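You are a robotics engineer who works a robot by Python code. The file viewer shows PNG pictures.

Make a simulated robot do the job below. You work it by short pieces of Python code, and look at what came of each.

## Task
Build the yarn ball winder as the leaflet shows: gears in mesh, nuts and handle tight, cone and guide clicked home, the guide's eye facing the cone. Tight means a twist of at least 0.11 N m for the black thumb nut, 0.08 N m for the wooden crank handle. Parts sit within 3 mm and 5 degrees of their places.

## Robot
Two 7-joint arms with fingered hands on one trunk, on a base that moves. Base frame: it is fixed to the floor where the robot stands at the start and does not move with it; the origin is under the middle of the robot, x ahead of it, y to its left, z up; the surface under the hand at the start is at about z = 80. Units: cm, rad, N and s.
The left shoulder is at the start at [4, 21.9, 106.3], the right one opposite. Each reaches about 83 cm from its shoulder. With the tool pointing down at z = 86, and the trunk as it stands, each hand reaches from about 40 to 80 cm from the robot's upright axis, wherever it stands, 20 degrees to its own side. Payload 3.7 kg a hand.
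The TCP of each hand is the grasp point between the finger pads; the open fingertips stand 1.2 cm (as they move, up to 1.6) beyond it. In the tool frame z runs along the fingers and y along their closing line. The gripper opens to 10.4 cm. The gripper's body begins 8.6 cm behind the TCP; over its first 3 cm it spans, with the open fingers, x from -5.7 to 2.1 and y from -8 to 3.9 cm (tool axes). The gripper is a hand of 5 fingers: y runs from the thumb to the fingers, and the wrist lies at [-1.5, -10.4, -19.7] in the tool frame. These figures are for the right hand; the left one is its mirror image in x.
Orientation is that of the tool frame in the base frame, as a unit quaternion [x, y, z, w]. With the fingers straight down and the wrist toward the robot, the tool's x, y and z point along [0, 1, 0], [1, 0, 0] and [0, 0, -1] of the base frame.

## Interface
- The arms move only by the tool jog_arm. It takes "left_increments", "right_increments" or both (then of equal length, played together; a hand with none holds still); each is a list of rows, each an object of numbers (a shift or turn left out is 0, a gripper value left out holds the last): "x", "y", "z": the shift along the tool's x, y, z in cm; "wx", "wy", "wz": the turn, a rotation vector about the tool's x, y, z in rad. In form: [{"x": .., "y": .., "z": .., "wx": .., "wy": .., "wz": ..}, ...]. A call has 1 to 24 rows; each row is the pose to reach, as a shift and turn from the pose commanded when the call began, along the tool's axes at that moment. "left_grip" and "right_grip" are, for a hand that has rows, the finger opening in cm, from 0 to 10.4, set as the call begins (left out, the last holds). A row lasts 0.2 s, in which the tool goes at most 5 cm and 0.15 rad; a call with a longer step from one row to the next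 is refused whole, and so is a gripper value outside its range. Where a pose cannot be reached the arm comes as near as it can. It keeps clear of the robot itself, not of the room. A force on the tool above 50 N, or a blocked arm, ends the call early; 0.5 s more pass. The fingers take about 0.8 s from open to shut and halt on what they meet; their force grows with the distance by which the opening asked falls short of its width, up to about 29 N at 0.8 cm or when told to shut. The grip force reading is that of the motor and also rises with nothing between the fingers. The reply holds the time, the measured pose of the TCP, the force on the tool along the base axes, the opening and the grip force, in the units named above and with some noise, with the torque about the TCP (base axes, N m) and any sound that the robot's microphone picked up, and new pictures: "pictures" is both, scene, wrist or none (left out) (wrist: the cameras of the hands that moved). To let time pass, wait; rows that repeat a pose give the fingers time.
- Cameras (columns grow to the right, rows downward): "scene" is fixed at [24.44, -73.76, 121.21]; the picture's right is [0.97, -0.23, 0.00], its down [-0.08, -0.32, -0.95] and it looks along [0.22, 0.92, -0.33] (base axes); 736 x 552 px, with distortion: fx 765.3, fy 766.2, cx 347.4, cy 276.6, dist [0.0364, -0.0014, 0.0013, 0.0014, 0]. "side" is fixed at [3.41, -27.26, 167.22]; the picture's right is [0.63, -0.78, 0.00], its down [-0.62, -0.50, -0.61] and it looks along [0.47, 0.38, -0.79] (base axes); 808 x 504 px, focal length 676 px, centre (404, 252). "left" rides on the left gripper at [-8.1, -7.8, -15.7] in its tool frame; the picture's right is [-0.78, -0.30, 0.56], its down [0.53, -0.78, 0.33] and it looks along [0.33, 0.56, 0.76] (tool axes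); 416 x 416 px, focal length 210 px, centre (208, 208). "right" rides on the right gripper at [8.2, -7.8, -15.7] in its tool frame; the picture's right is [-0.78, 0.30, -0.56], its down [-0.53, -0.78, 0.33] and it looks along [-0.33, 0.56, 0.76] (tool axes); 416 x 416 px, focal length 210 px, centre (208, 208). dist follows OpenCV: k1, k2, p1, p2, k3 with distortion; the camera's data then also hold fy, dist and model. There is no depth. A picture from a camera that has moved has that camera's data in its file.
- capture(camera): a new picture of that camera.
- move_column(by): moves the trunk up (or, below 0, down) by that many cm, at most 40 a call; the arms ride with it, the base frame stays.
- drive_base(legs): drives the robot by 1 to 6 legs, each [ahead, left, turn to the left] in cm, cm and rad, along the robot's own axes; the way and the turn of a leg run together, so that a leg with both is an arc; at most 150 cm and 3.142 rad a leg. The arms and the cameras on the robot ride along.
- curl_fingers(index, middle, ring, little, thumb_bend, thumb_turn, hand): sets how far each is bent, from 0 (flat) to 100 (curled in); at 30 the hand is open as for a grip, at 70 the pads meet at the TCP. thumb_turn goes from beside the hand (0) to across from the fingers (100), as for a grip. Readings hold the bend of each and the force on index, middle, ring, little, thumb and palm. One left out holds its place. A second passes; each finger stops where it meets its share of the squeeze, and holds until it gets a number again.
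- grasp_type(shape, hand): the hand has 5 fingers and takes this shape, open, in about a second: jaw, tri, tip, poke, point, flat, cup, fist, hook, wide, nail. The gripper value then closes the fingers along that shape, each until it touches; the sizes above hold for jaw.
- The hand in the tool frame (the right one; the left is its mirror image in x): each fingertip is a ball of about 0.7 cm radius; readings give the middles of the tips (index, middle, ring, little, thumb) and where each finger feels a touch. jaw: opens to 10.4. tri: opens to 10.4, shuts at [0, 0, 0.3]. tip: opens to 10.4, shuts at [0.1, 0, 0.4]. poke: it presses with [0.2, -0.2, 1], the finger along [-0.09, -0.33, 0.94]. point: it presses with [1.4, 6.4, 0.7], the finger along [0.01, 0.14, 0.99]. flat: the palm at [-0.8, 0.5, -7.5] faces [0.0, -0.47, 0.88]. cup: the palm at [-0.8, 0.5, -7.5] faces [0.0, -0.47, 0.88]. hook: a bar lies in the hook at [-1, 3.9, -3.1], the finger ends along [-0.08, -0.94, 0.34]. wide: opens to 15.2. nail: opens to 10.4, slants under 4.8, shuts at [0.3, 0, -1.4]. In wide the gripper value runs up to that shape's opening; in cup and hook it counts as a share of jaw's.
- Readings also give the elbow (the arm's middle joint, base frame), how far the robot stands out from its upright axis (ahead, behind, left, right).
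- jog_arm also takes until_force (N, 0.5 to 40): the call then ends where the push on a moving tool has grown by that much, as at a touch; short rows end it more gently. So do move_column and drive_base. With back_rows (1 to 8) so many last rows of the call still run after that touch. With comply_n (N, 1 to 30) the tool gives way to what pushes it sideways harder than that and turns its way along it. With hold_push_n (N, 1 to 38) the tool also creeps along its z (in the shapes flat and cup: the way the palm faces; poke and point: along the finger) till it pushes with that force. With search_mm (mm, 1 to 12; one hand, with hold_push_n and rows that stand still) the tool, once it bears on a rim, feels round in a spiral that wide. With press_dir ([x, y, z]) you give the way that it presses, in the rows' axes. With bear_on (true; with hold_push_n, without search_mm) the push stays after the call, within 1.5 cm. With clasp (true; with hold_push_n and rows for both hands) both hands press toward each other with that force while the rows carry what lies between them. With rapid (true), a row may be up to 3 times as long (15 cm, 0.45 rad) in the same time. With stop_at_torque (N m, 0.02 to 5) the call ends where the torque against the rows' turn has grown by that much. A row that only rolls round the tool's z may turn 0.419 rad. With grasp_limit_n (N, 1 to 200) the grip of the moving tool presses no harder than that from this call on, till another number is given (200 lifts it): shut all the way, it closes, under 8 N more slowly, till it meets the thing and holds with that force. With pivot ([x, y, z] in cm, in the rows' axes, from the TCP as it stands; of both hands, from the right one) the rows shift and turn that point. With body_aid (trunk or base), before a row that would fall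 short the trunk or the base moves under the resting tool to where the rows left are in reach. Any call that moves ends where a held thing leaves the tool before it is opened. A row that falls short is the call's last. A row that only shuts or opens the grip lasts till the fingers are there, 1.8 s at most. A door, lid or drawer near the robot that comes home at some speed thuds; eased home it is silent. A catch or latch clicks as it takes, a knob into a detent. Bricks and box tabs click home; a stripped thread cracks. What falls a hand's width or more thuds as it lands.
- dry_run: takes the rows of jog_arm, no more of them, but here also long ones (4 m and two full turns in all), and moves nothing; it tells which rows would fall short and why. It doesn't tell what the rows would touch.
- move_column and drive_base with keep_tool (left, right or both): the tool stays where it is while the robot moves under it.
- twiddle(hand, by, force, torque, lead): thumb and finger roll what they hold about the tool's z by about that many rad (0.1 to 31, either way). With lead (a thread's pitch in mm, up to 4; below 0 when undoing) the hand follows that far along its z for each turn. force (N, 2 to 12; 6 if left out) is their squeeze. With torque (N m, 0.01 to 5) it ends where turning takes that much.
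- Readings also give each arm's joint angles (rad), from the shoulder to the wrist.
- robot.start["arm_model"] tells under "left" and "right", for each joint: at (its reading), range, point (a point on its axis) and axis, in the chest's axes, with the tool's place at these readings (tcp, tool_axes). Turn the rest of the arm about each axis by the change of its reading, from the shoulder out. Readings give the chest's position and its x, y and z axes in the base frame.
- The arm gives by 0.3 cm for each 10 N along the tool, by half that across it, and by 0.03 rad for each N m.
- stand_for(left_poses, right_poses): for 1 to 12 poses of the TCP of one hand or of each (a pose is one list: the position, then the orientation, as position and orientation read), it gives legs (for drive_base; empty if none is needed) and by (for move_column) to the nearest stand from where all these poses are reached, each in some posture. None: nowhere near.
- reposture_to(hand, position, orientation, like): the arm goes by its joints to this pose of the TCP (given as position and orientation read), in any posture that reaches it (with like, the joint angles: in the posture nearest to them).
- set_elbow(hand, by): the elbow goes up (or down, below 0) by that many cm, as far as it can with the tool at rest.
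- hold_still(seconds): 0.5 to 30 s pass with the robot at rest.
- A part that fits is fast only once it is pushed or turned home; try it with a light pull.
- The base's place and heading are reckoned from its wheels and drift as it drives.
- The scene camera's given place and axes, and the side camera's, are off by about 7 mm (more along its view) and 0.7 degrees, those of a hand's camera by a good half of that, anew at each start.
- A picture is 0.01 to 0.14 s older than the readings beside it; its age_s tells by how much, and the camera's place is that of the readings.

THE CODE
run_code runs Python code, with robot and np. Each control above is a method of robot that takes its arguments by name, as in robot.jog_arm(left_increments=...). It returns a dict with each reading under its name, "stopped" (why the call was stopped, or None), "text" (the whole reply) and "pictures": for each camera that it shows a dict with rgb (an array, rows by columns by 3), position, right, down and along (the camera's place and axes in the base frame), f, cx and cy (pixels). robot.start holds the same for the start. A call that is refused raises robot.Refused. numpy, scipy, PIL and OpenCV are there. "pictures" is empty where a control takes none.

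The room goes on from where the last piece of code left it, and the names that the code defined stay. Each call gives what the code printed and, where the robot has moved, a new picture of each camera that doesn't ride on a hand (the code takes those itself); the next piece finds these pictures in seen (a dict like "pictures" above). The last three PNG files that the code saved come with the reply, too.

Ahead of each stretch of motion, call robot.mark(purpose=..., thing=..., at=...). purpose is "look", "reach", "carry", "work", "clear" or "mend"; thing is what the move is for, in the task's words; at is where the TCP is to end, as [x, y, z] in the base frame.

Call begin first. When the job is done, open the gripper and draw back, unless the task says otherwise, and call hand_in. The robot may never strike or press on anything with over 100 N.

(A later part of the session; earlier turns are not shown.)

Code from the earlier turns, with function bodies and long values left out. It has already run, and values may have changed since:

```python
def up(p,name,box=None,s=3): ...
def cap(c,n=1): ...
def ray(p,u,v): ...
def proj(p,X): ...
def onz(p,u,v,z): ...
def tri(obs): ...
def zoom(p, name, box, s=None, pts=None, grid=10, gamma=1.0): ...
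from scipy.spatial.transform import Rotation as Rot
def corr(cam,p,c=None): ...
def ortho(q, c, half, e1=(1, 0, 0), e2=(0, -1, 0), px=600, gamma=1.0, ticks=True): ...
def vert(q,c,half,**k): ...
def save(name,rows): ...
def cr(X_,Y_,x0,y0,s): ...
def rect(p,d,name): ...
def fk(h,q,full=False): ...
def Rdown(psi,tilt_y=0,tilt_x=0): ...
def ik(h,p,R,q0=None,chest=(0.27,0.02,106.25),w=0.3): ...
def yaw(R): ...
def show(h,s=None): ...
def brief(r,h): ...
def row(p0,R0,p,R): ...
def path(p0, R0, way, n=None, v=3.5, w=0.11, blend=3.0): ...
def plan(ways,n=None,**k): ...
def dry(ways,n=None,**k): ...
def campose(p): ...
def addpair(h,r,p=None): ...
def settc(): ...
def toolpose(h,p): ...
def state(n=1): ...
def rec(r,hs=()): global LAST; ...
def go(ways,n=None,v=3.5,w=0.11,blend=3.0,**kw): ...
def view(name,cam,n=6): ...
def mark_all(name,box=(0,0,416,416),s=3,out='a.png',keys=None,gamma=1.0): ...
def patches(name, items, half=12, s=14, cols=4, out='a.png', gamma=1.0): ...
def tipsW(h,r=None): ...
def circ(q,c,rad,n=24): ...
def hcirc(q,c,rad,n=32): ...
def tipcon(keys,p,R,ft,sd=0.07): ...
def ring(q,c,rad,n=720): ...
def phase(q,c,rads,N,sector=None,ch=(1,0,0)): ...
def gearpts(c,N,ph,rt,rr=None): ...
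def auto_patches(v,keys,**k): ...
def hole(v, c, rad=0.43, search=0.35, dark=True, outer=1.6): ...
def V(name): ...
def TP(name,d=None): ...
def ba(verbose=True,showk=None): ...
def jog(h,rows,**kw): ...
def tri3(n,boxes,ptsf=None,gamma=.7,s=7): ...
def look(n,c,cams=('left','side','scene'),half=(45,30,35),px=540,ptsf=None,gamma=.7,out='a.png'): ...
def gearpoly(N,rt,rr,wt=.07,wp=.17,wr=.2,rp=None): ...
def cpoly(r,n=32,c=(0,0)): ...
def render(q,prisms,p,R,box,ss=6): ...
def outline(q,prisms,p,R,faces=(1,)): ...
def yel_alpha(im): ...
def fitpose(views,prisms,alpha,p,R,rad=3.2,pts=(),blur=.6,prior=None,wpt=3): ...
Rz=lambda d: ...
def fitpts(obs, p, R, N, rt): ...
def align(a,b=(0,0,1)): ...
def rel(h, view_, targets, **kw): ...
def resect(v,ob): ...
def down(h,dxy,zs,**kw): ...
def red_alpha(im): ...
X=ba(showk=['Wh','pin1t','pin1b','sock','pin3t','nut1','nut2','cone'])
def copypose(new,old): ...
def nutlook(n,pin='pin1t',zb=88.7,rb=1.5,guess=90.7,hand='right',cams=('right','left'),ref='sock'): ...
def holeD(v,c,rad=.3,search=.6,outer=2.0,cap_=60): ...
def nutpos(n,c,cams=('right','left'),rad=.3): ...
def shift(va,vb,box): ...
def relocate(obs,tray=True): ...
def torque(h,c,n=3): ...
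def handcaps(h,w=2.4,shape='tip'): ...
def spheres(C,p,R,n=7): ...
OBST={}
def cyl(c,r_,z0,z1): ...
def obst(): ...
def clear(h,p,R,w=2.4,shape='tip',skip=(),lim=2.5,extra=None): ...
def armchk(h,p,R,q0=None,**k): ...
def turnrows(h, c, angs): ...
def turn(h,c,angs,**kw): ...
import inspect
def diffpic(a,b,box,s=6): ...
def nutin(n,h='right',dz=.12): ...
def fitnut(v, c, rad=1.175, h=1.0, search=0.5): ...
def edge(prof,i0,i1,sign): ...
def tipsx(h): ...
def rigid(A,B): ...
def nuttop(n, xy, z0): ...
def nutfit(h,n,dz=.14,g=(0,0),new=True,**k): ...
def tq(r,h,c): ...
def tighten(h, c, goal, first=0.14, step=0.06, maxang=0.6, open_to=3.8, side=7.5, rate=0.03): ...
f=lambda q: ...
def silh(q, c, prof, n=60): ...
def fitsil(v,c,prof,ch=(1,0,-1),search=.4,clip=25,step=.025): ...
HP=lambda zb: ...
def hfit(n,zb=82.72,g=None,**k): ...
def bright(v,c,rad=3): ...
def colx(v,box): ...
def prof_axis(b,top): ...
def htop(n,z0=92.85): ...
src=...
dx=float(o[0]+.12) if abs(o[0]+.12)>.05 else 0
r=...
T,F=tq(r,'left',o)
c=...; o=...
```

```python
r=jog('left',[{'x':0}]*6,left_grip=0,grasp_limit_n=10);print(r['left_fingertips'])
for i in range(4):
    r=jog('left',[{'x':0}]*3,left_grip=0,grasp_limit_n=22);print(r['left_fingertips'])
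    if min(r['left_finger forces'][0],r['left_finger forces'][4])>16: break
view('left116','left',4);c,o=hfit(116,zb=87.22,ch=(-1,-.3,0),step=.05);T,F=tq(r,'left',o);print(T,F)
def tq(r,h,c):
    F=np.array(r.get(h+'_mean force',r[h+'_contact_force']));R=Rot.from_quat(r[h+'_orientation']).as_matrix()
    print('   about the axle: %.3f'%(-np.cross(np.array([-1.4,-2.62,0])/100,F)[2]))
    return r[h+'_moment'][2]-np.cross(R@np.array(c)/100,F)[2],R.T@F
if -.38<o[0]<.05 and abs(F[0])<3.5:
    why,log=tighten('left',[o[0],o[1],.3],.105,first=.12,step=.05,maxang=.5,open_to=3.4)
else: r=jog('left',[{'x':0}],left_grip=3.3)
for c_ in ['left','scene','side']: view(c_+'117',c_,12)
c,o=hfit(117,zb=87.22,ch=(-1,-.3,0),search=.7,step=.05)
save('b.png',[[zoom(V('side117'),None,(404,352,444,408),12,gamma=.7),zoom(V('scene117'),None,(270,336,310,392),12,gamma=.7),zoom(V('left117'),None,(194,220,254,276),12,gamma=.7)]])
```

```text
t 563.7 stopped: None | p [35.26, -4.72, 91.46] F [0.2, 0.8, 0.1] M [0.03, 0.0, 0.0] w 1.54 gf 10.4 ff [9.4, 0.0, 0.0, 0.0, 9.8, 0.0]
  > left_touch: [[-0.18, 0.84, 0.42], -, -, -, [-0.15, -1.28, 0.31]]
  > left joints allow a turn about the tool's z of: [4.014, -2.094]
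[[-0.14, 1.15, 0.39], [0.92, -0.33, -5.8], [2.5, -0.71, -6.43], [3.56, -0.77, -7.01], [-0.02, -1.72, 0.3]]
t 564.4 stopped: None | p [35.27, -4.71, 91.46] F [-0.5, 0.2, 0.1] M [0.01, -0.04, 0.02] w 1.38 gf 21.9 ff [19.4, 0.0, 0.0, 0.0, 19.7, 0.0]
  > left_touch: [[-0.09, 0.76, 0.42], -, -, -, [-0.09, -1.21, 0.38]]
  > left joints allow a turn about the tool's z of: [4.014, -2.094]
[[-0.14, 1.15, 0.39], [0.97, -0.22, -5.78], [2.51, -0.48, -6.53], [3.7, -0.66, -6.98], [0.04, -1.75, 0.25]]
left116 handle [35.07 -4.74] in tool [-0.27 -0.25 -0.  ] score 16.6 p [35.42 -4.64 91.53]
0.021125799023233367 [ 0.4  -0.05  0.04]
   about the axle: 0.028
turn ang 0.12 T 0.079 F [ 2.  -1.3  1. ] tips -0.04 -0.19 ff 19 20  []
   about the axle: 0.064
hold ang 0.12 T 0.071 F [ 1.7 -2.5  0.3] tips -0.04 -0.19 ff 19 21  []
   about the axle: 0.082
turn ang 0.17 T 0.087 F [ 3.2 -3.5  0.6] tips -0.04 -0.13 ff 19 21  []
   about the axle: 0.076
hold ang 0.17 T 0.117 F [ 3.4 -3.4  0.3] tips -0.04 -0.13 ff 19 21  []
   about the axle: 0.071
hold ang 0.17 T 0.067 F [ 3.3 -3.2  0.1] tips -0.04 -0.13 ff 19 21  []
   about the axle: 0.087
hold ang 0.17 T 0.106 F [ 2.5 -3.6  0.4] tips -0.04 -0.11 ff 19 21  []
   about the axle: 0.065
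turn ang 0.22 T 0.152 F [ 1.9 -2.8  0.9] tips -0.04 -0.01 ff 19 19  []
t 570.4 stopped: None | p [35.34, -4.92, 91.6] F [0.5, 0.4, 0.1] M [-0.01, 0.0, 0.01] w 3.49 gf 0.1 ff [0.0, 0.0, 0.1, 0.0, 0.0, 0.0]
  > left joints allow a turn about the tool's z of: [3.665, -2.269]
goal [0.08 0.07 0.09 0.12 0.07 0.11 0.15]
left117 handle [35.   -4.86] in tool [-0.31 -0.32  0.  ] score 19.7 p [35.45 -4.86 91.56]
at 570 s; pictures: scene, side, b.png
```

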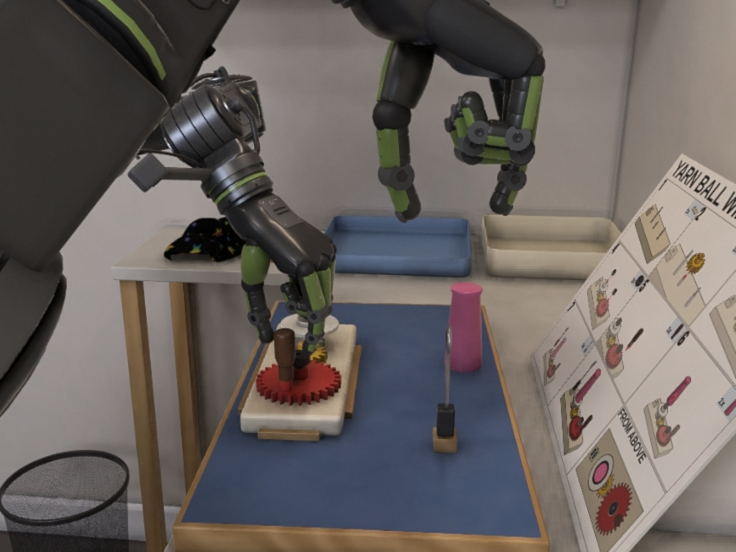

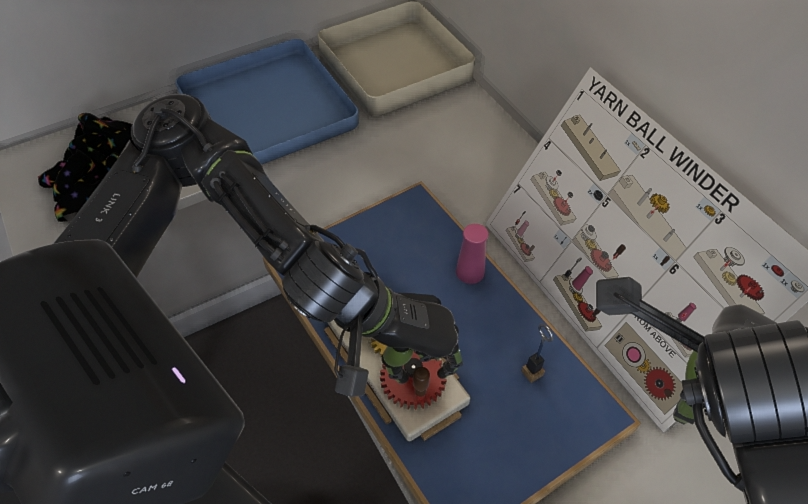

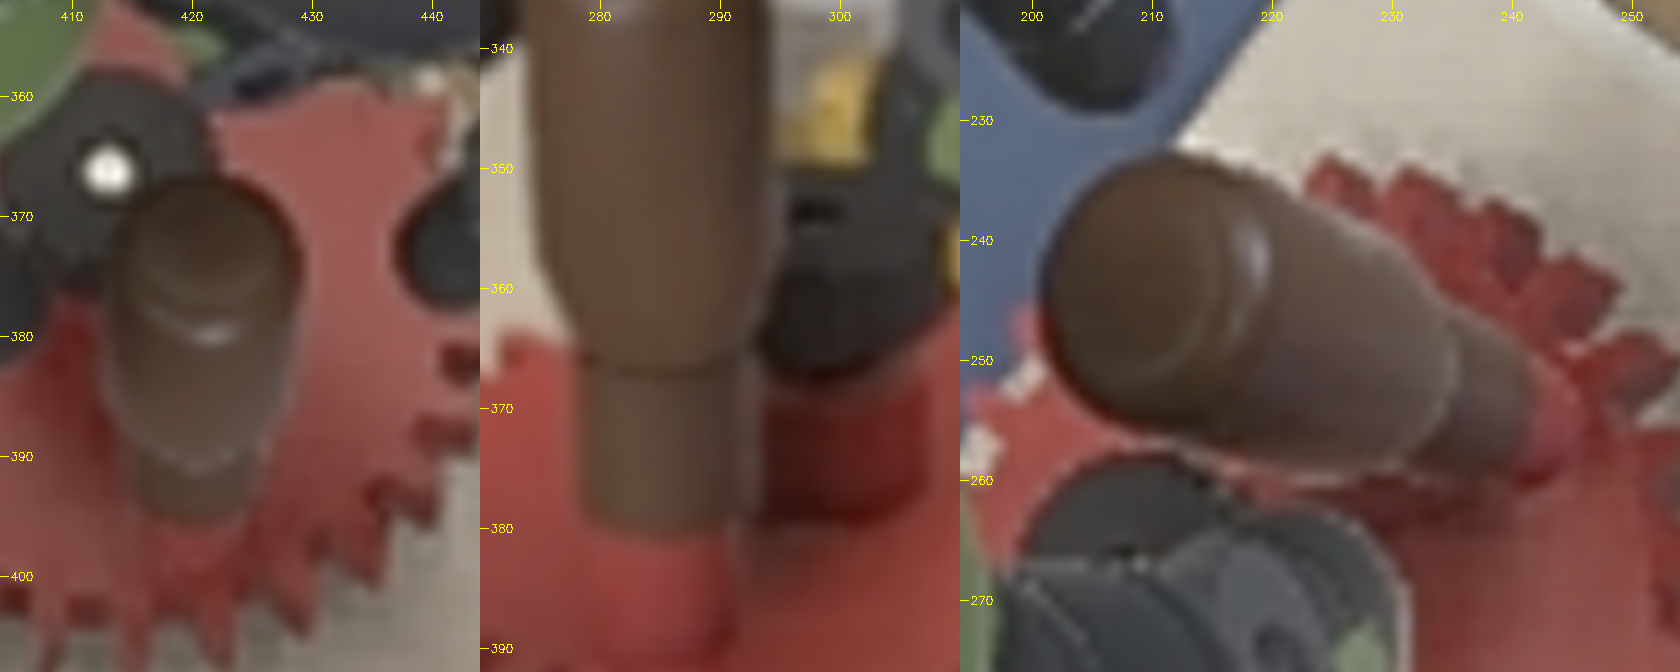

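```python
C=X['cone'];Rc=Rdown(-44)
OBST['handle']=cyl([34.9,-4.95,0],1,87,92.6);OBST['nut2']=cyl(X['n2'],1.2,87,88.7);OBST['stud']=None
print(armchk('left',[*C[:2],91.5],Rc,w=5,shape='tri',skip=('cone',)),armchk('left',[*X['n1'][:2],97],Rc,w=5,shape='tri',skip=('cone',)))
robot.mark(purpose='reach',thing='cone',at=[*C[:2].round(1),91.5])
p,R=state()['left']
W={'left':[(p+[0,0,7],R),([*C[:2],98.5],Rc),([*C[:2],95.5],Rc)]}
r=go(W,blend=3,left_grip=5.5,grasp_limit_n=14)
r=rec(robot.grasp_type(shape='tri',hand='left'),['left']);print(r['left_fingertips'])
for c_ in ['left','scene','side']: view(c_+'118',c_,8)
CP=lambda zb:[(zb+9.5,1.72),(zb+9.3,1.72),(zb+.05,2.13)]
v='left118';p,R=TP(v);c,s=fitsil(v,C[:2],CP(82.72),ch=(1,-1,0),search=.5,step=.05);print(c,s,R.T@(np.array([*c,92.23])-p),p)
look(118,C-[0,0,4],cams=('left','side','scene'),half=(60,42,58),px=600,gamma=.7,ptsf=lambda q:silh(q,c if q['f']<300 else C[:2],CP(82.72))[0][::2])
save('b.png',[[vert(V('scene118'),[*C[:2],87.5],6,px=800,gamma=.8),vert(V('scene118'),[*X['n1'][:2],88.5],4,px=800,gamma=.8)]])
```

```text
('err 0.00 mg 0.85 j1', array([ 33.,  34., 105.]), {}) ('err 0.00 mg 0.33 j3', array([ 26.,  44., 111.]), {})
t 573.3 stopped: None | p [56.73, 2.26, 95.69] F [1.2, -0.6, -0.5] M [-0.02, 0.01, -0.02] w 5.32 gf 0.0 ff [0.0, 0.0, 0.0, 0.0, 0.0, 0.1]
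  > left joints allow a turn about the tool's z of: [1.222, -2.269]
t 574.2 stopped: None | p [56.71, 2.26, 95.73] F [0.7, -0.7, 0.0] M [0.0, -0.01, 0.04] w 10.04 gf 0.1 ff [0.1, 0.0, 0.1, 0.0, 0.0, 0.0]
[[-0.86, 5.8, 0.24], [0.93, 5.26, 0.44], [2.53, -0.73, -5.55], [3.63, -0.83, -6.12], [0.04, -5.93, 0.22]]
[57.28  2.62] 22.925827 [0.4  0.09 3.51] [56.93  2.39 95.74]
at 574 s; pictures: scene, side, a.png, b.png
```

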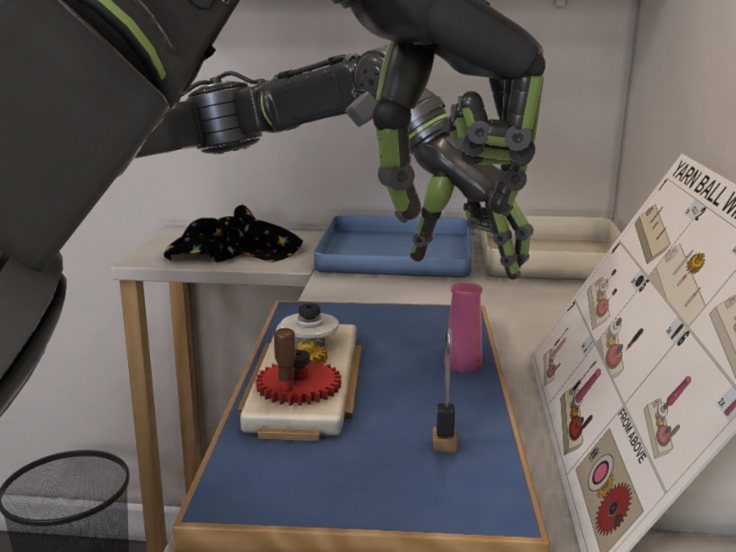

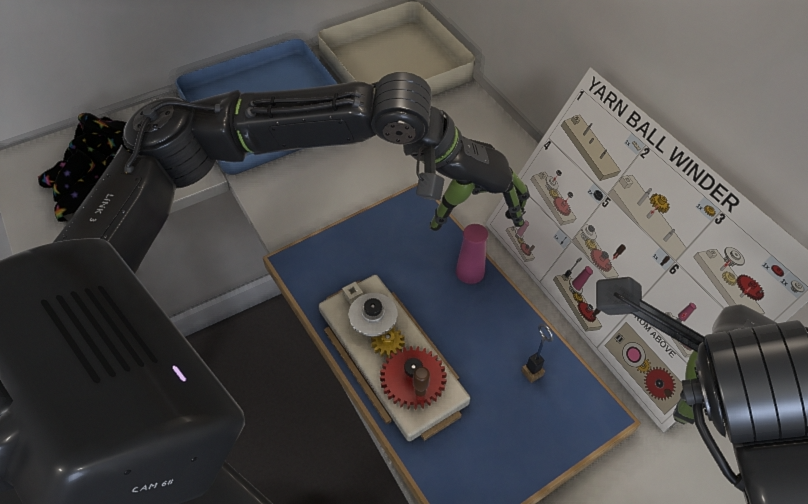

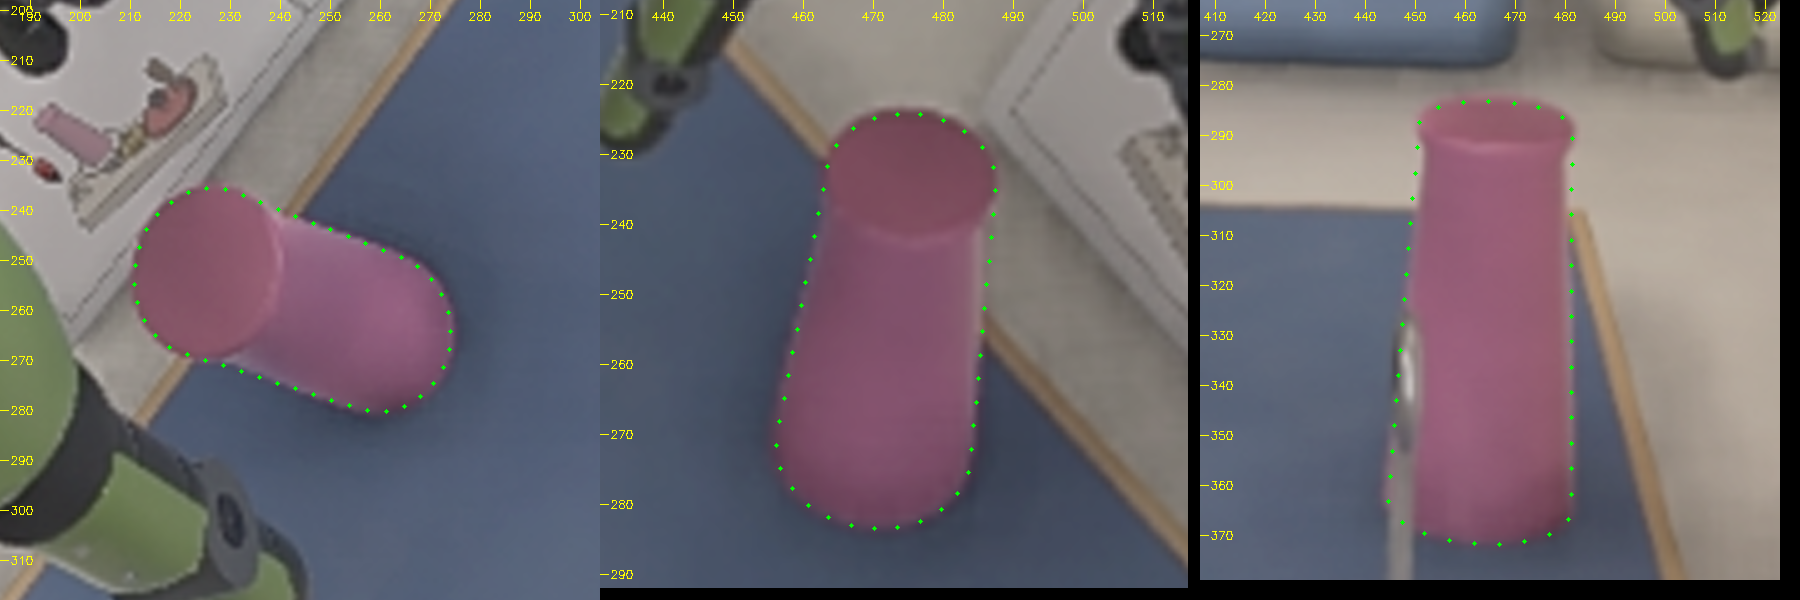

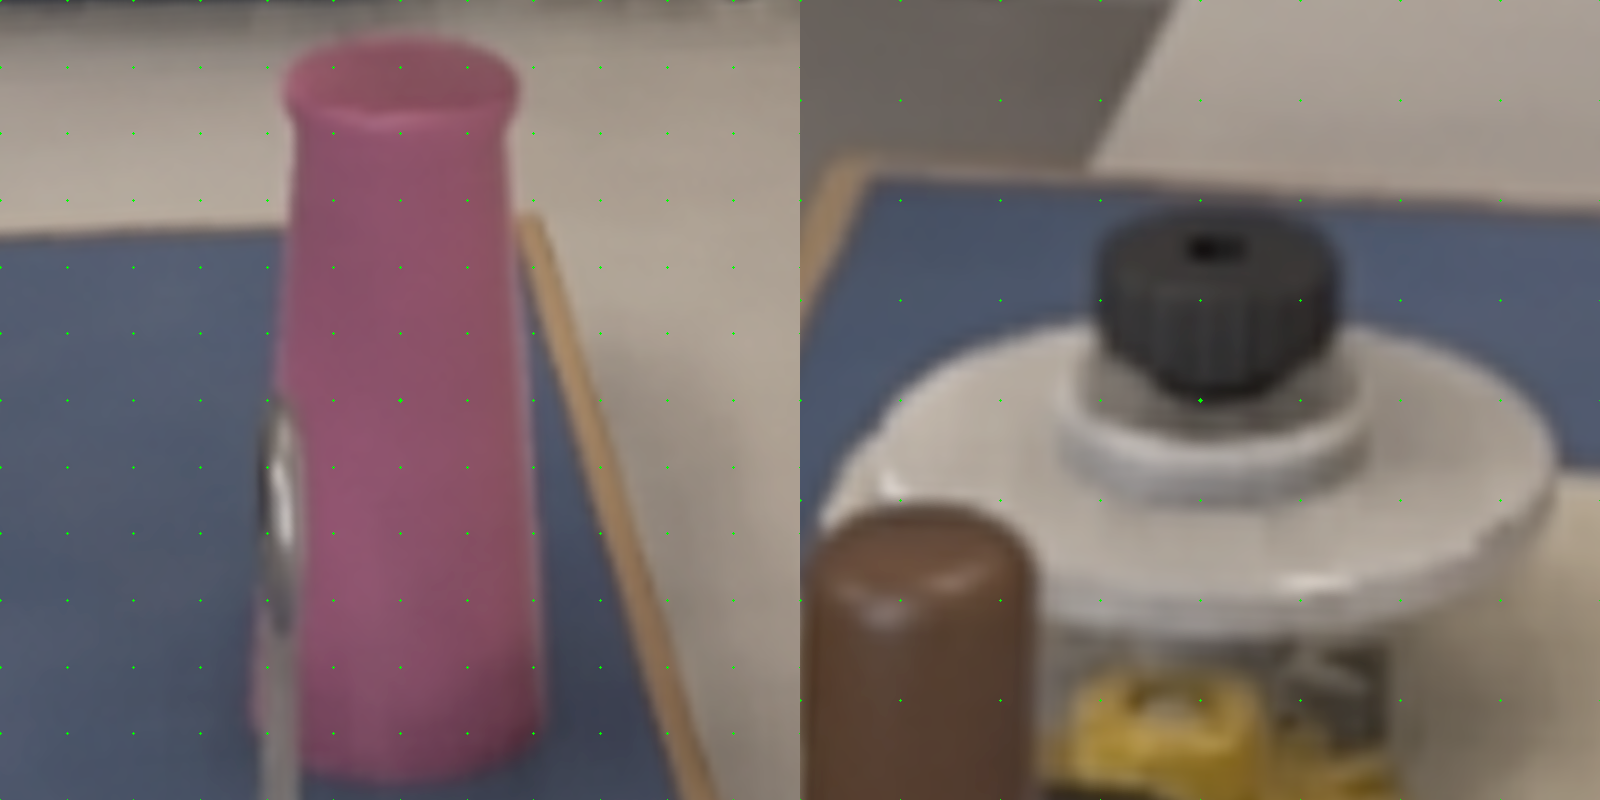

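```python
o=R.T@(np.array([*c,92.23])-p);d=o[:2]-[-.05,0];dz=p[2]-91.0
r=jog('left',[{'x':d[0]*.6,'y':d[1]*.6,'z':dz*.2},{'x':d[0],'y':d[1],'z':dz*.5},{'x':d[0],'y':d[1],'z':dz*.78},{'x':d[0],'y':d[1],'z':dz*.94},{'x':d[0],'y':d[1],'z':dz}],left_grip=4.8)
print(r['left_fingertips'])
for c_ in ['left','scene']: view(c_+'119',c_,8)
v='left119';p,R=TP(v);c,s=fitsil(v,p[:2],CP(82.72),ch=(1,-1,0),search=.5,step=.05);o=R.T@(np.array([*c,92.23])-p);print(c,s,o,p)
ft=np.array(r['left_fingertips'])
look(119,C-[0,0,3],cams=('left','scene'),half=(60,58),px=720,gamma=.7,ptsf=lambda q:np.vstack([silh(q,c if q['f']<300 else C[:2],CP(82.72))[0][::2]]))
```

```text
t 575.7 stopped: None | p [57.14, 2.48, 90.81] F [-0.4, 0.4, -0.5] M [0.0, 0.01, 0.0] w 4.22 gf 0.1 ff [0.0, 0.2, 0.0, 0.1, 0.0, 0.0]
  > left joints allow a turn about the tool's z of: [1.222, -2.443]
[[-0.88, 2.82, 0.36], [0.89, 2.82, 0.32], [2.53, -0.7, -5.65], [3.64, -0.77, -6.34], [-0.01, -2.54, 0.26]]
[57.13  2.62] 17.70561 [-0.03 -0.1  -1.34] [57.23  2.57 90.89]
at 576 s; pictures: scene, side, a.png
```

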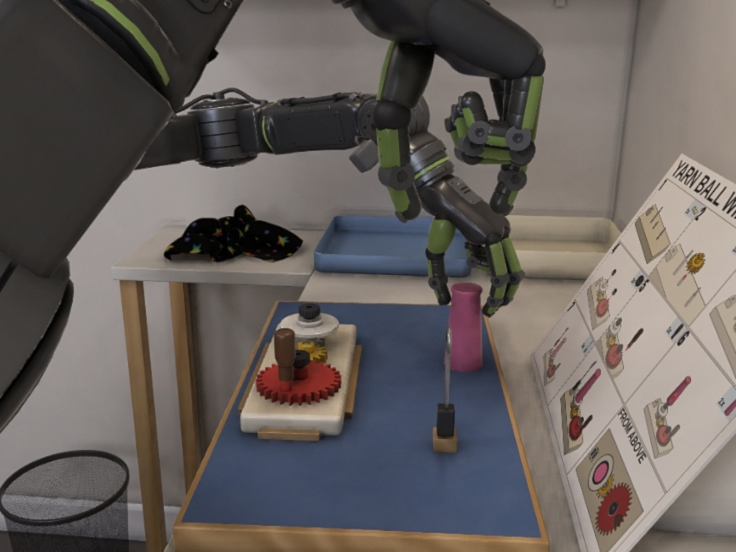

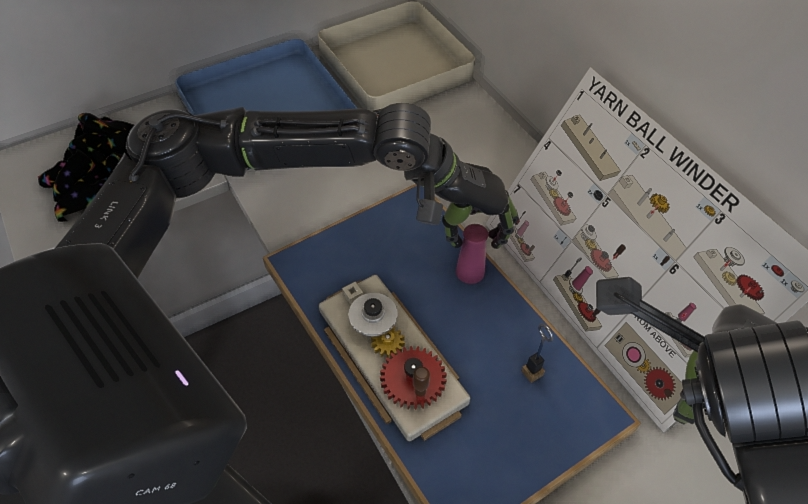

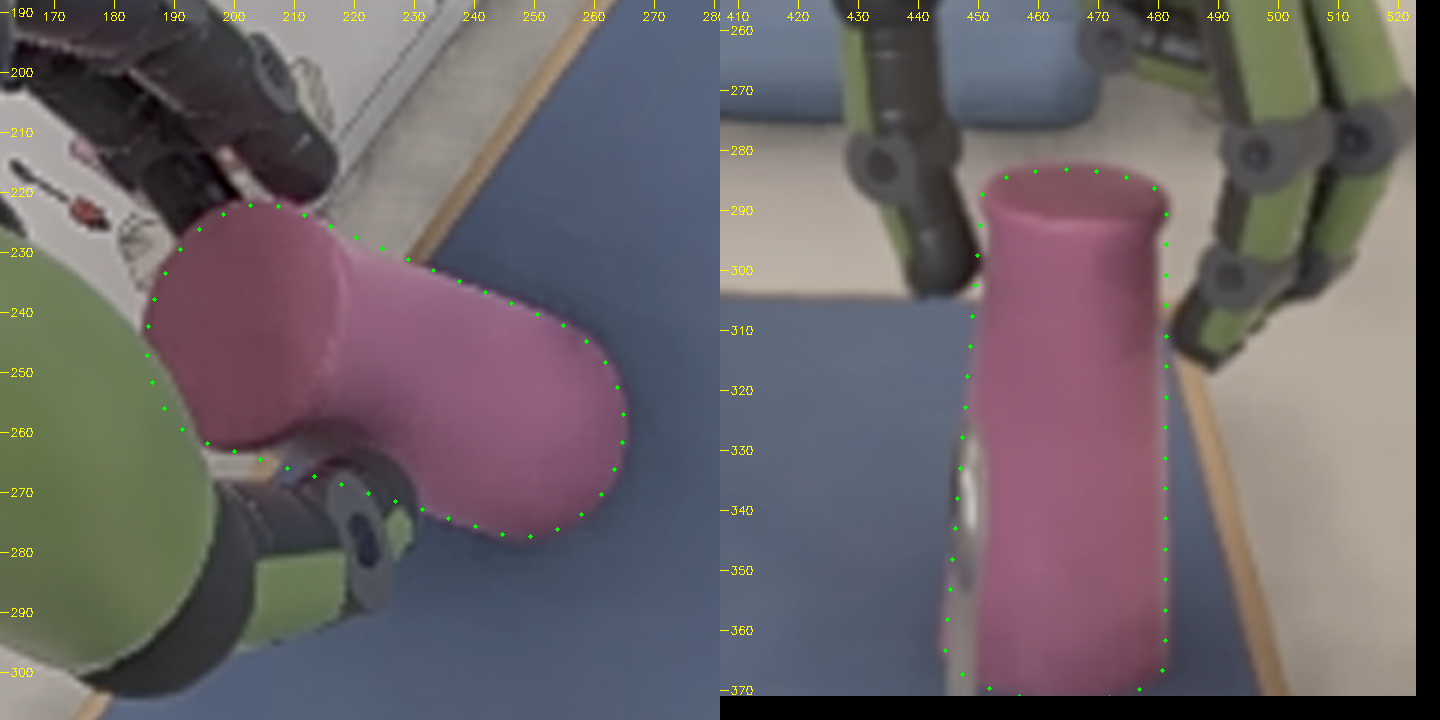

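```python
r=jog('left',[{'y':-.25}]+[{'y':-.3}]*6,left_grip=0,grasp_limit_n=14);print(r['left_fingertips'])
for c_ in ['left','scene','side']: view(c_+'120',c_,8)
v='left120';p,R=TP(v);c,s=fitsil(v,p[:2],CP(82.72),ch=(1,-1,0),search=.5,step=.05);oc=R.T@(np.array([*c,92.23])-p);print(c,s,oc,p)
look(120,C-[0,0,4],cams=('left','side','scene'),half=(60,42,58),px=600,gamma=.7,ptsf=lambda q:np.vstack([silh(q,c if q['f']<300 else C[:2],CP(82.72))[0][::2]]))
save('b.png',[[zoom(V('side120'),None,(335,275,405,345),11,gamma=.8),zoom(V('scene120'),None,(272,285,342,355),11,gamma=.8)]])
```

```text
t 577.6 stopped: None | p [57.06, 2.81, 90.76] F [0.0, 1.2, 0.0] M [0.0, -0.01, -0.01] w 2.5 gf 11.5 ff [6.0, 3.7, 0.0, 0.1, 10.0, 0.0]
  > left_touch: [[-0.73, 1.57, 0.52], [0.64, 1.5, 0.36], -, -, [0.04, -1.77, 0.29]]
  > left joints allow a turn about the tool's z of: [1.222, -2.443]
[[-0.95, 1.84, 0.43], [0.85, 1.9, 0.38], [2.47, -0.75, -6.13], [3.61, -0.69, -6.61], [-0.04, -2.21, 0.3]]
[56.99  2.96] 17.348677 [-0.14 -0.07 -1.38] [57.14  3.01 90.85]
at 578 s; pictures: scene, side, a.png, b.png
```

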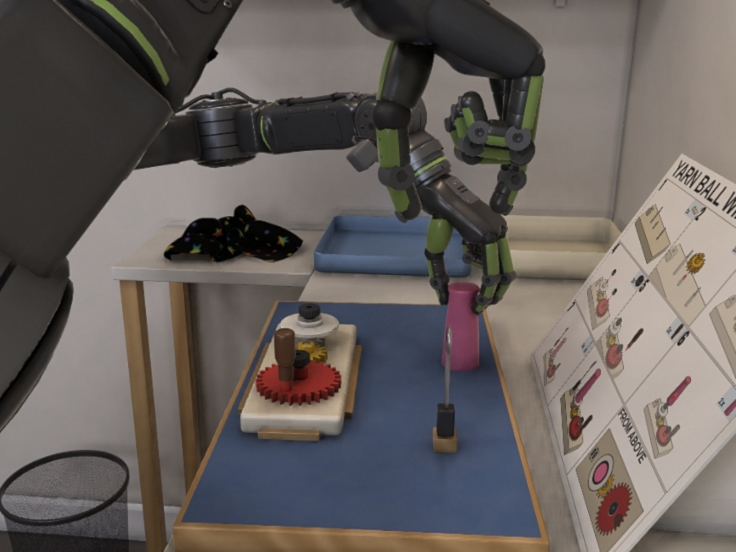

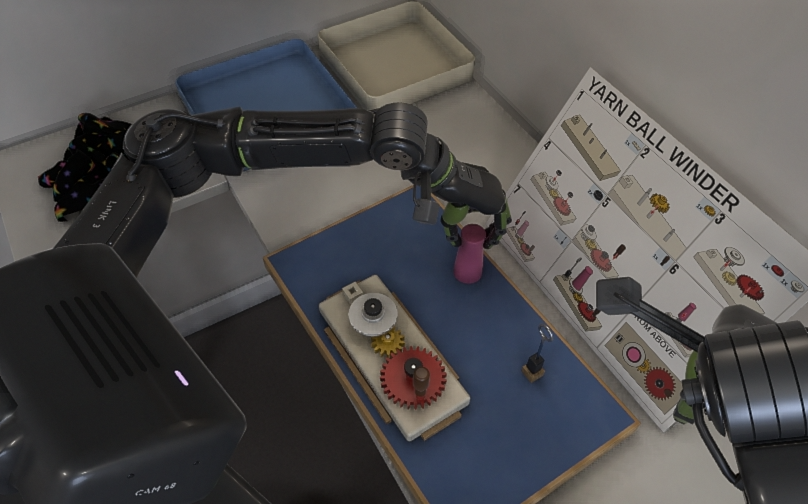

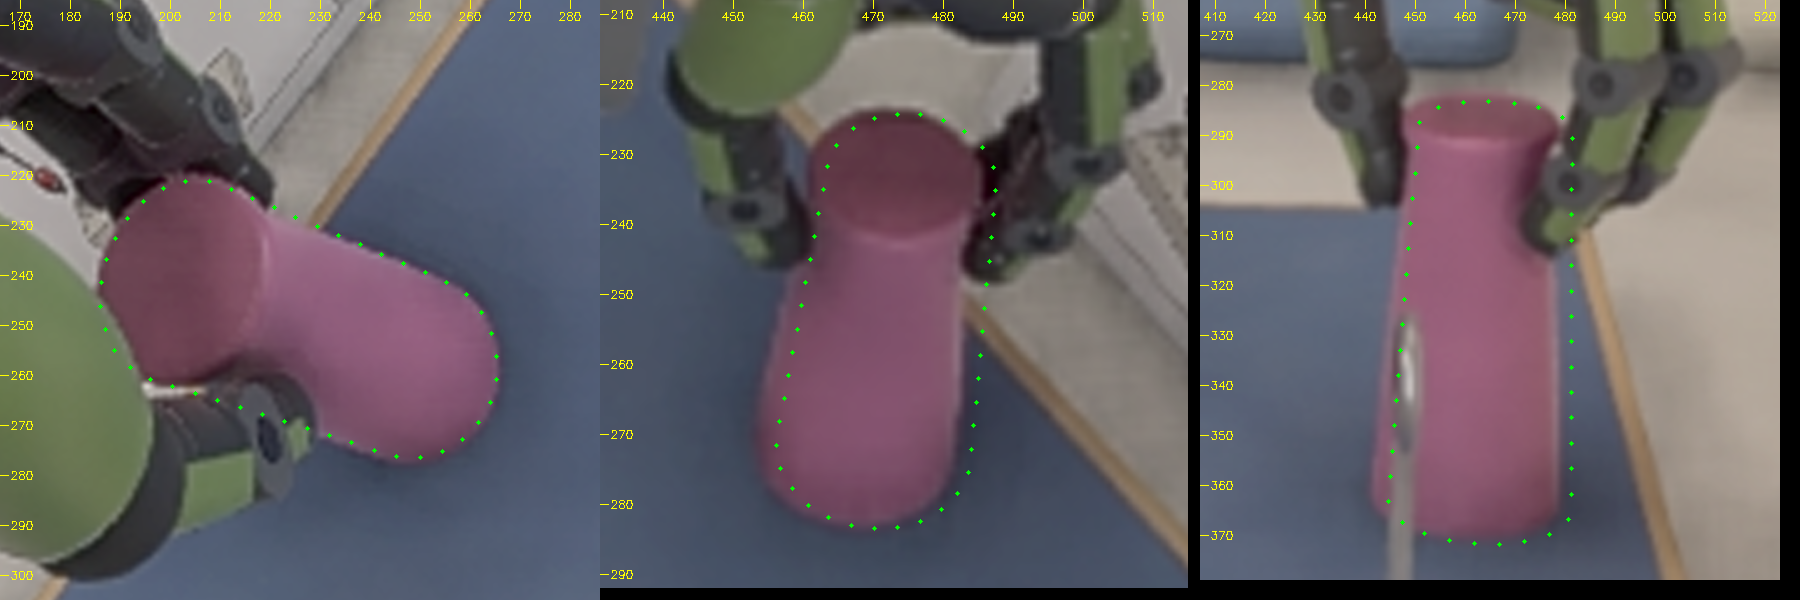

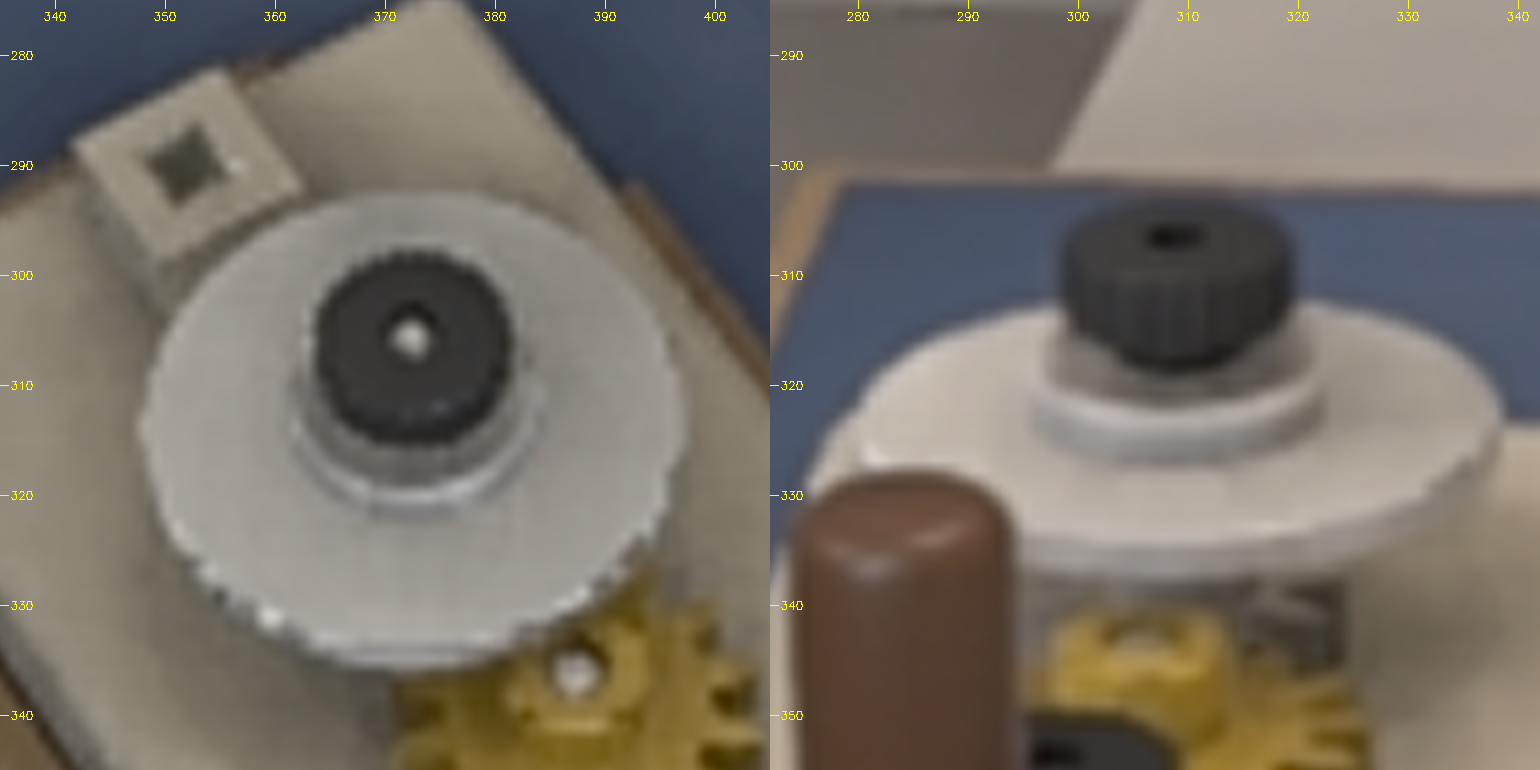

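```python
N1,e=tri([(V('side120'),372.3,305.4),(V('scene120'),308.8,306.4)]);print(N1,e,onz(V('side120'),372.3,305.4,90),onz(V('side120'),352,290.2,86.34))
X['n1']=np.array([*N1[:2],90.0])
robot.mark(purpose='carry',thing='cone',at=[*N1[:2].round(1),96.2])
p,R=state()['left'];t=np.array([*N1[:2],99.3])-R@np.array([oc[0],oc[1],0])
W={'left':[(p+[0,0,10],R),([*t[:2],101.3],R),(t,R)]}
dry(W,blend=4,v=3.0)
r=go(W,blend=4,v=3.0);print(r['left_fingertips'])
for c_ in ['left','scene','side']: view(c_+'121',c_,8)
zb=TP('left121')[0][2]-8.1
look(121,N1+[0,0,3],cams=('left','side','scene'),half=(60,50,75),px=600,gamma=.7,ptsf=lambda q:np.vstack([silh(q,N1[:2],CP(zb))[0][::2],hcirc(q,[*N1[:2],88.1],3.42,36)]))
```

```text
[39.61  7.08 90.05] [0.03, 0.03] [39.61  7.1  90.  ] [41.47 12.68 86.34]
14 rows: every row is in reach
left fingertips at the last pose, as now bent (base frame): [[40.4, 5.1, 98.8], [41.6, 6.4, 98.8], [40.8, 9.3, 105.3], [41.6, 10.1, 105.8], [38.0, 8.6, 98.9]]
t 580.8 stopped: None | p [39.64, 7.27, 99.34] F [-0.3, -0.1, 0.3] M [0.0, 0.02, 0.03] w 2.5 gf 14.2 ff [8.2, 4.6, 0.0, 0.0, 13.0, 0.1]
  > left_touch: [[-0.77, 1.47, 0.4], [0.64, 1.53, 0.36], -, -, [-0.21, -1.71, 0.32]]
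  > left joints allow a turn about the tool's z of: [3.316, -2.967]
[[-0.95, 1.84, 0.43], [0.92, 1.91, 0.37], [2.46, -0.37, -6.48], [3.63, -0.47, -6.98], [-0.08, -2.22, 0.31]]
at 581 s; pictures: scene, side, a.png
```

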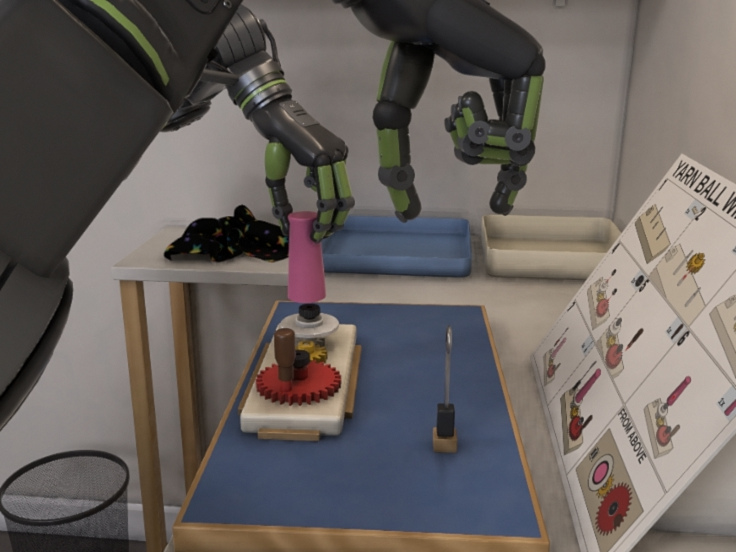

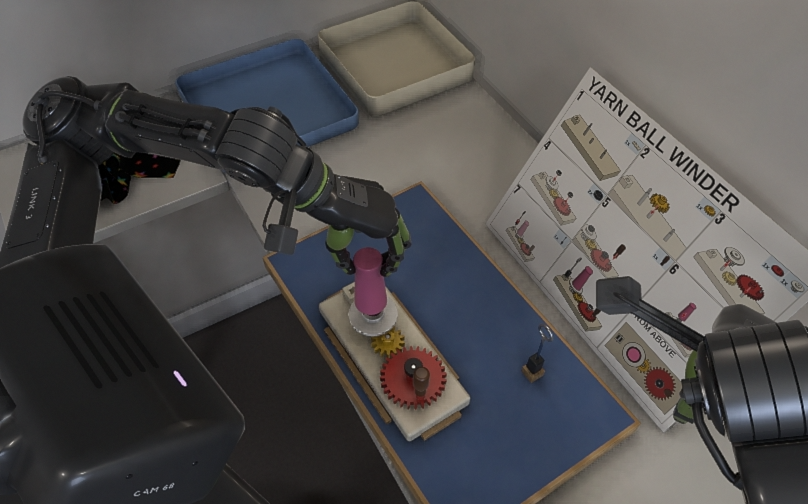

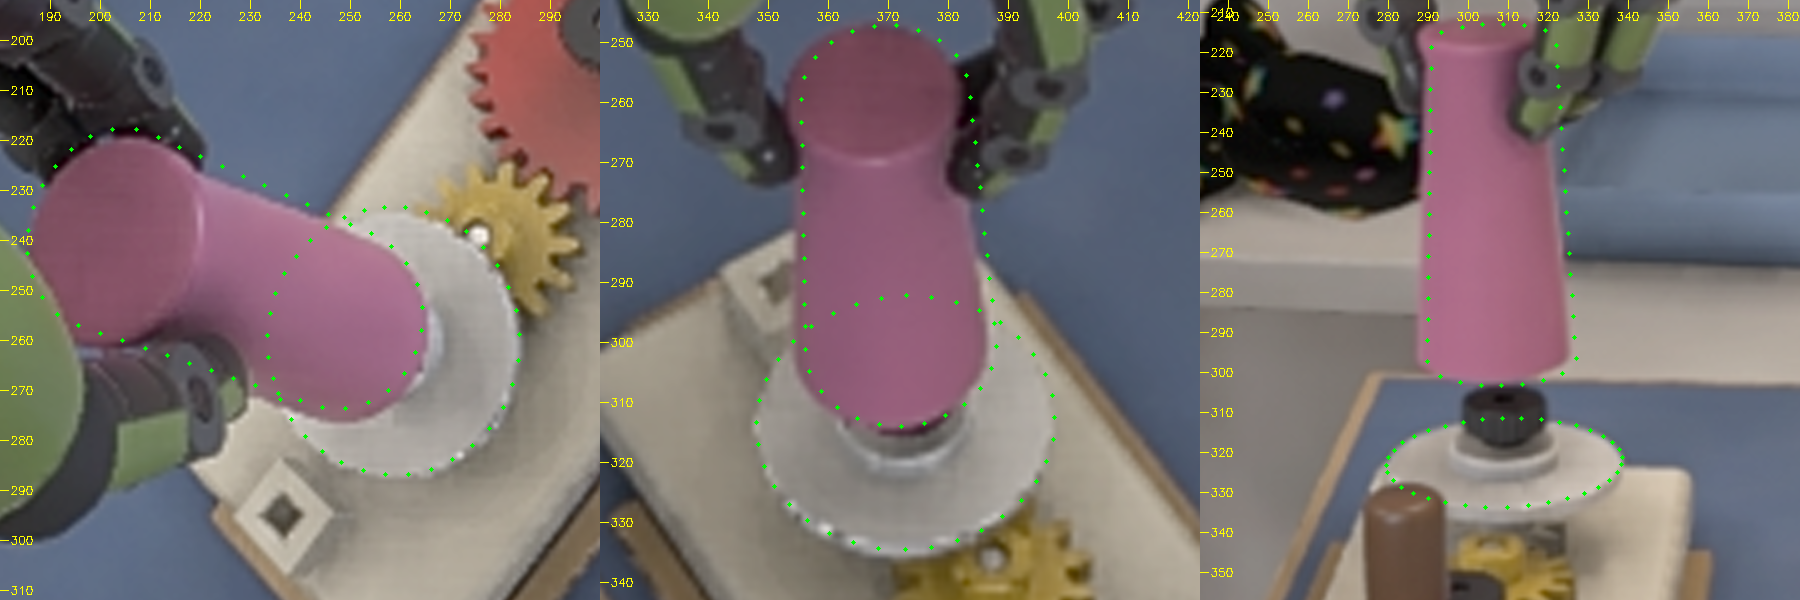

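```python
import inspect
s=show('left')
for v in ('side121','scene121','left121'):
    for zb in (91.0,91.2,91.4):
        try:
            c,sc=fitsil(v,np.array([39.55,7.2]),CP(zb),ch=(1,-1,0),search=.6)
            print(v,zb,c,round(sc,1))
        except Exception as e: print(v,e)
def pf(q):
    return np.vstack([silh(q,N1[:2],CP(91.2))[0][::3],proj(q,N1)[None]])
look(121,[39.6,7.1,93],half=(135,54,67),ptsf=pf)
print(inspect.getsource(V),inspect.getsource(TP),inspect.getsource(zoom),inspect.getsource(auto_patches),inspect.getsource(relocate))
```

```text
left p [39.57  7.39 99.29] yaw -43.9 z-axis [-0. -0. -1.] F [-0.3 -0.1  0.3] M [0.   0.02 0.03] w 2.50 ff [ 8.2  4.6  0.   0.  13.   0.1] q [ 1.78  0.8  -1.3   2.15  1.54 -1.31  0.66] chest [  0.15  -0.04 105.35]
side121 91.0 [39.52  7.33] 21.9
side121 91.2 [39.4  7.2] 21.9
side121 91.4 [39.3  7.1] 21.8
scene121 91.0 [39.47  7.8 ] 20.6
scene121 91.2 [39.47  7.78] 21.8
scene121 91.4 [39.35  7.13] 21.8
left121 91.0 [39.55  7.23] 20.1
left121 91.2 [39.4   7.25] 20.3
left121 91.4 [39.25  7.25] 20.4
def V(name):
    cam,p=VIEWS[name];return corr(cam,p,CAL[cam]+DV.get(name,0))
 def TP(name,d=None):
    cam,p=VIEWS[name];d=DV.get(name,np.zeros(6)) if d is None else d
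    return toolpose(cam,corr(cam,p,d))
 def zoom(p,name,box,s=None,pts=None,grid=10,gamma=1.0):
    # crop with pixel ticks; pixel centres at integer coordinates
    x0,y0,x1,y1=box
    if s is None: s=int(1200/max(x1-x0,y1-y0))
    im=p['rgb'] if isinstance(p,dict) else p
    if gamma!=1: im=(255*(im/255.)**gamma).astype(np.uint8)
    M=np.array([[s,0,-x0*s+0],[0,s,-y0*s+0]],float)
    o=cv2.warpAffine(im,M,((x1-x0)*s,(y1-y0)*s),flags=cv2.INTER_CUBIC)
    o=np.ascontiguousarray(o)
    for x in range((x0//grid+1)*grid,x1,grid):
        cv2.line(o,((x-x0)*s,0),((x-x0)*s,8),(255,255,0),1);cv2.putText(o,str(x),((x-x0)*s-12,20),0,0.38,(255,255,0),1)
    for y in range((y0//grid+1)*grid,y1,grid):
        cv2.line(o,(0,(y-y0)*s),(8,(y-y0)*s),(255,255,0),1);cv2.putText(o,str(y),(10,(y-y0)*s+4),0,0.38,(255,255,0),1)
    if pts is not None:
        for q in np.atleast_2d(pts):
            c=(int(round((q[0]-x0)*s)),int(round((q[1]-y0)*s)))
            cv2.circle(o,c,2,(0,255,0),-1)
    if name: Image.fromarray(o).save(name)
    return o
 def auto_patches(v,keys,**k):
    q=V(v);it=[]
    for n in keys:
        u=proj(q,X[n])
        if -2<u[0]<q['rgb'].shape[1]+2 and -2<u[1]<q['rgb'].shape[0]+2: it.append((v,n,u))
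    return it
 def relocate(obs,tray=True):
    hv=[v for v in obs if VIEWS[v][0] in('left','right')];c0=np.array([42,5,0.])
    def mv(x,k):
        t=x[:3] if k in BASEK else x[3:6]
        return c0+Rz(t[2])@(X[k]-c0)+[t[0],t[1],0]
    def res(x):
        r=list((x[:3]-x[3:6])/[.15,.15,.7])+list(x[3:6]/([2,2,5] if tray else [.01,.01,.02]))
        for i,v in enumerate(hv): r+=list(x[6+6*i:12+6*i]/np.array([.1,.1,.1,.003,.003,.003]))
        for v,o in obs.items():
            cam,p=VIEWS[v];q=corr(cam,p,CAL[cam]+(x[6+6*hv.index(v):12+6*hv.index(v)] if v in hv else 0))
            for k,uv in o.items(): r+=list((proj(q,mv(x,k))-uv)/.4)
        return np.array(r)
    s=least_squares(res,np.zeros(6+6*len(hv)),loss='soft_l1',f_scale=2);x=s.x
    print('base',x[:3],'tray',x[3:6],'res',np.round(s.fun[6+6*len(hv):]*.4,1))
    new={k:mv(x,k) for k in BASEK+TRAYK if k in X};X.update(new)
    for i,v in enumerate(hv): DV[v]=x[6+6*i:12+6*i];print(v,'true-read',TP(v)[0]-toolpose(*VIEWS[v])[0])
at 581 s; pictures: a.png
```

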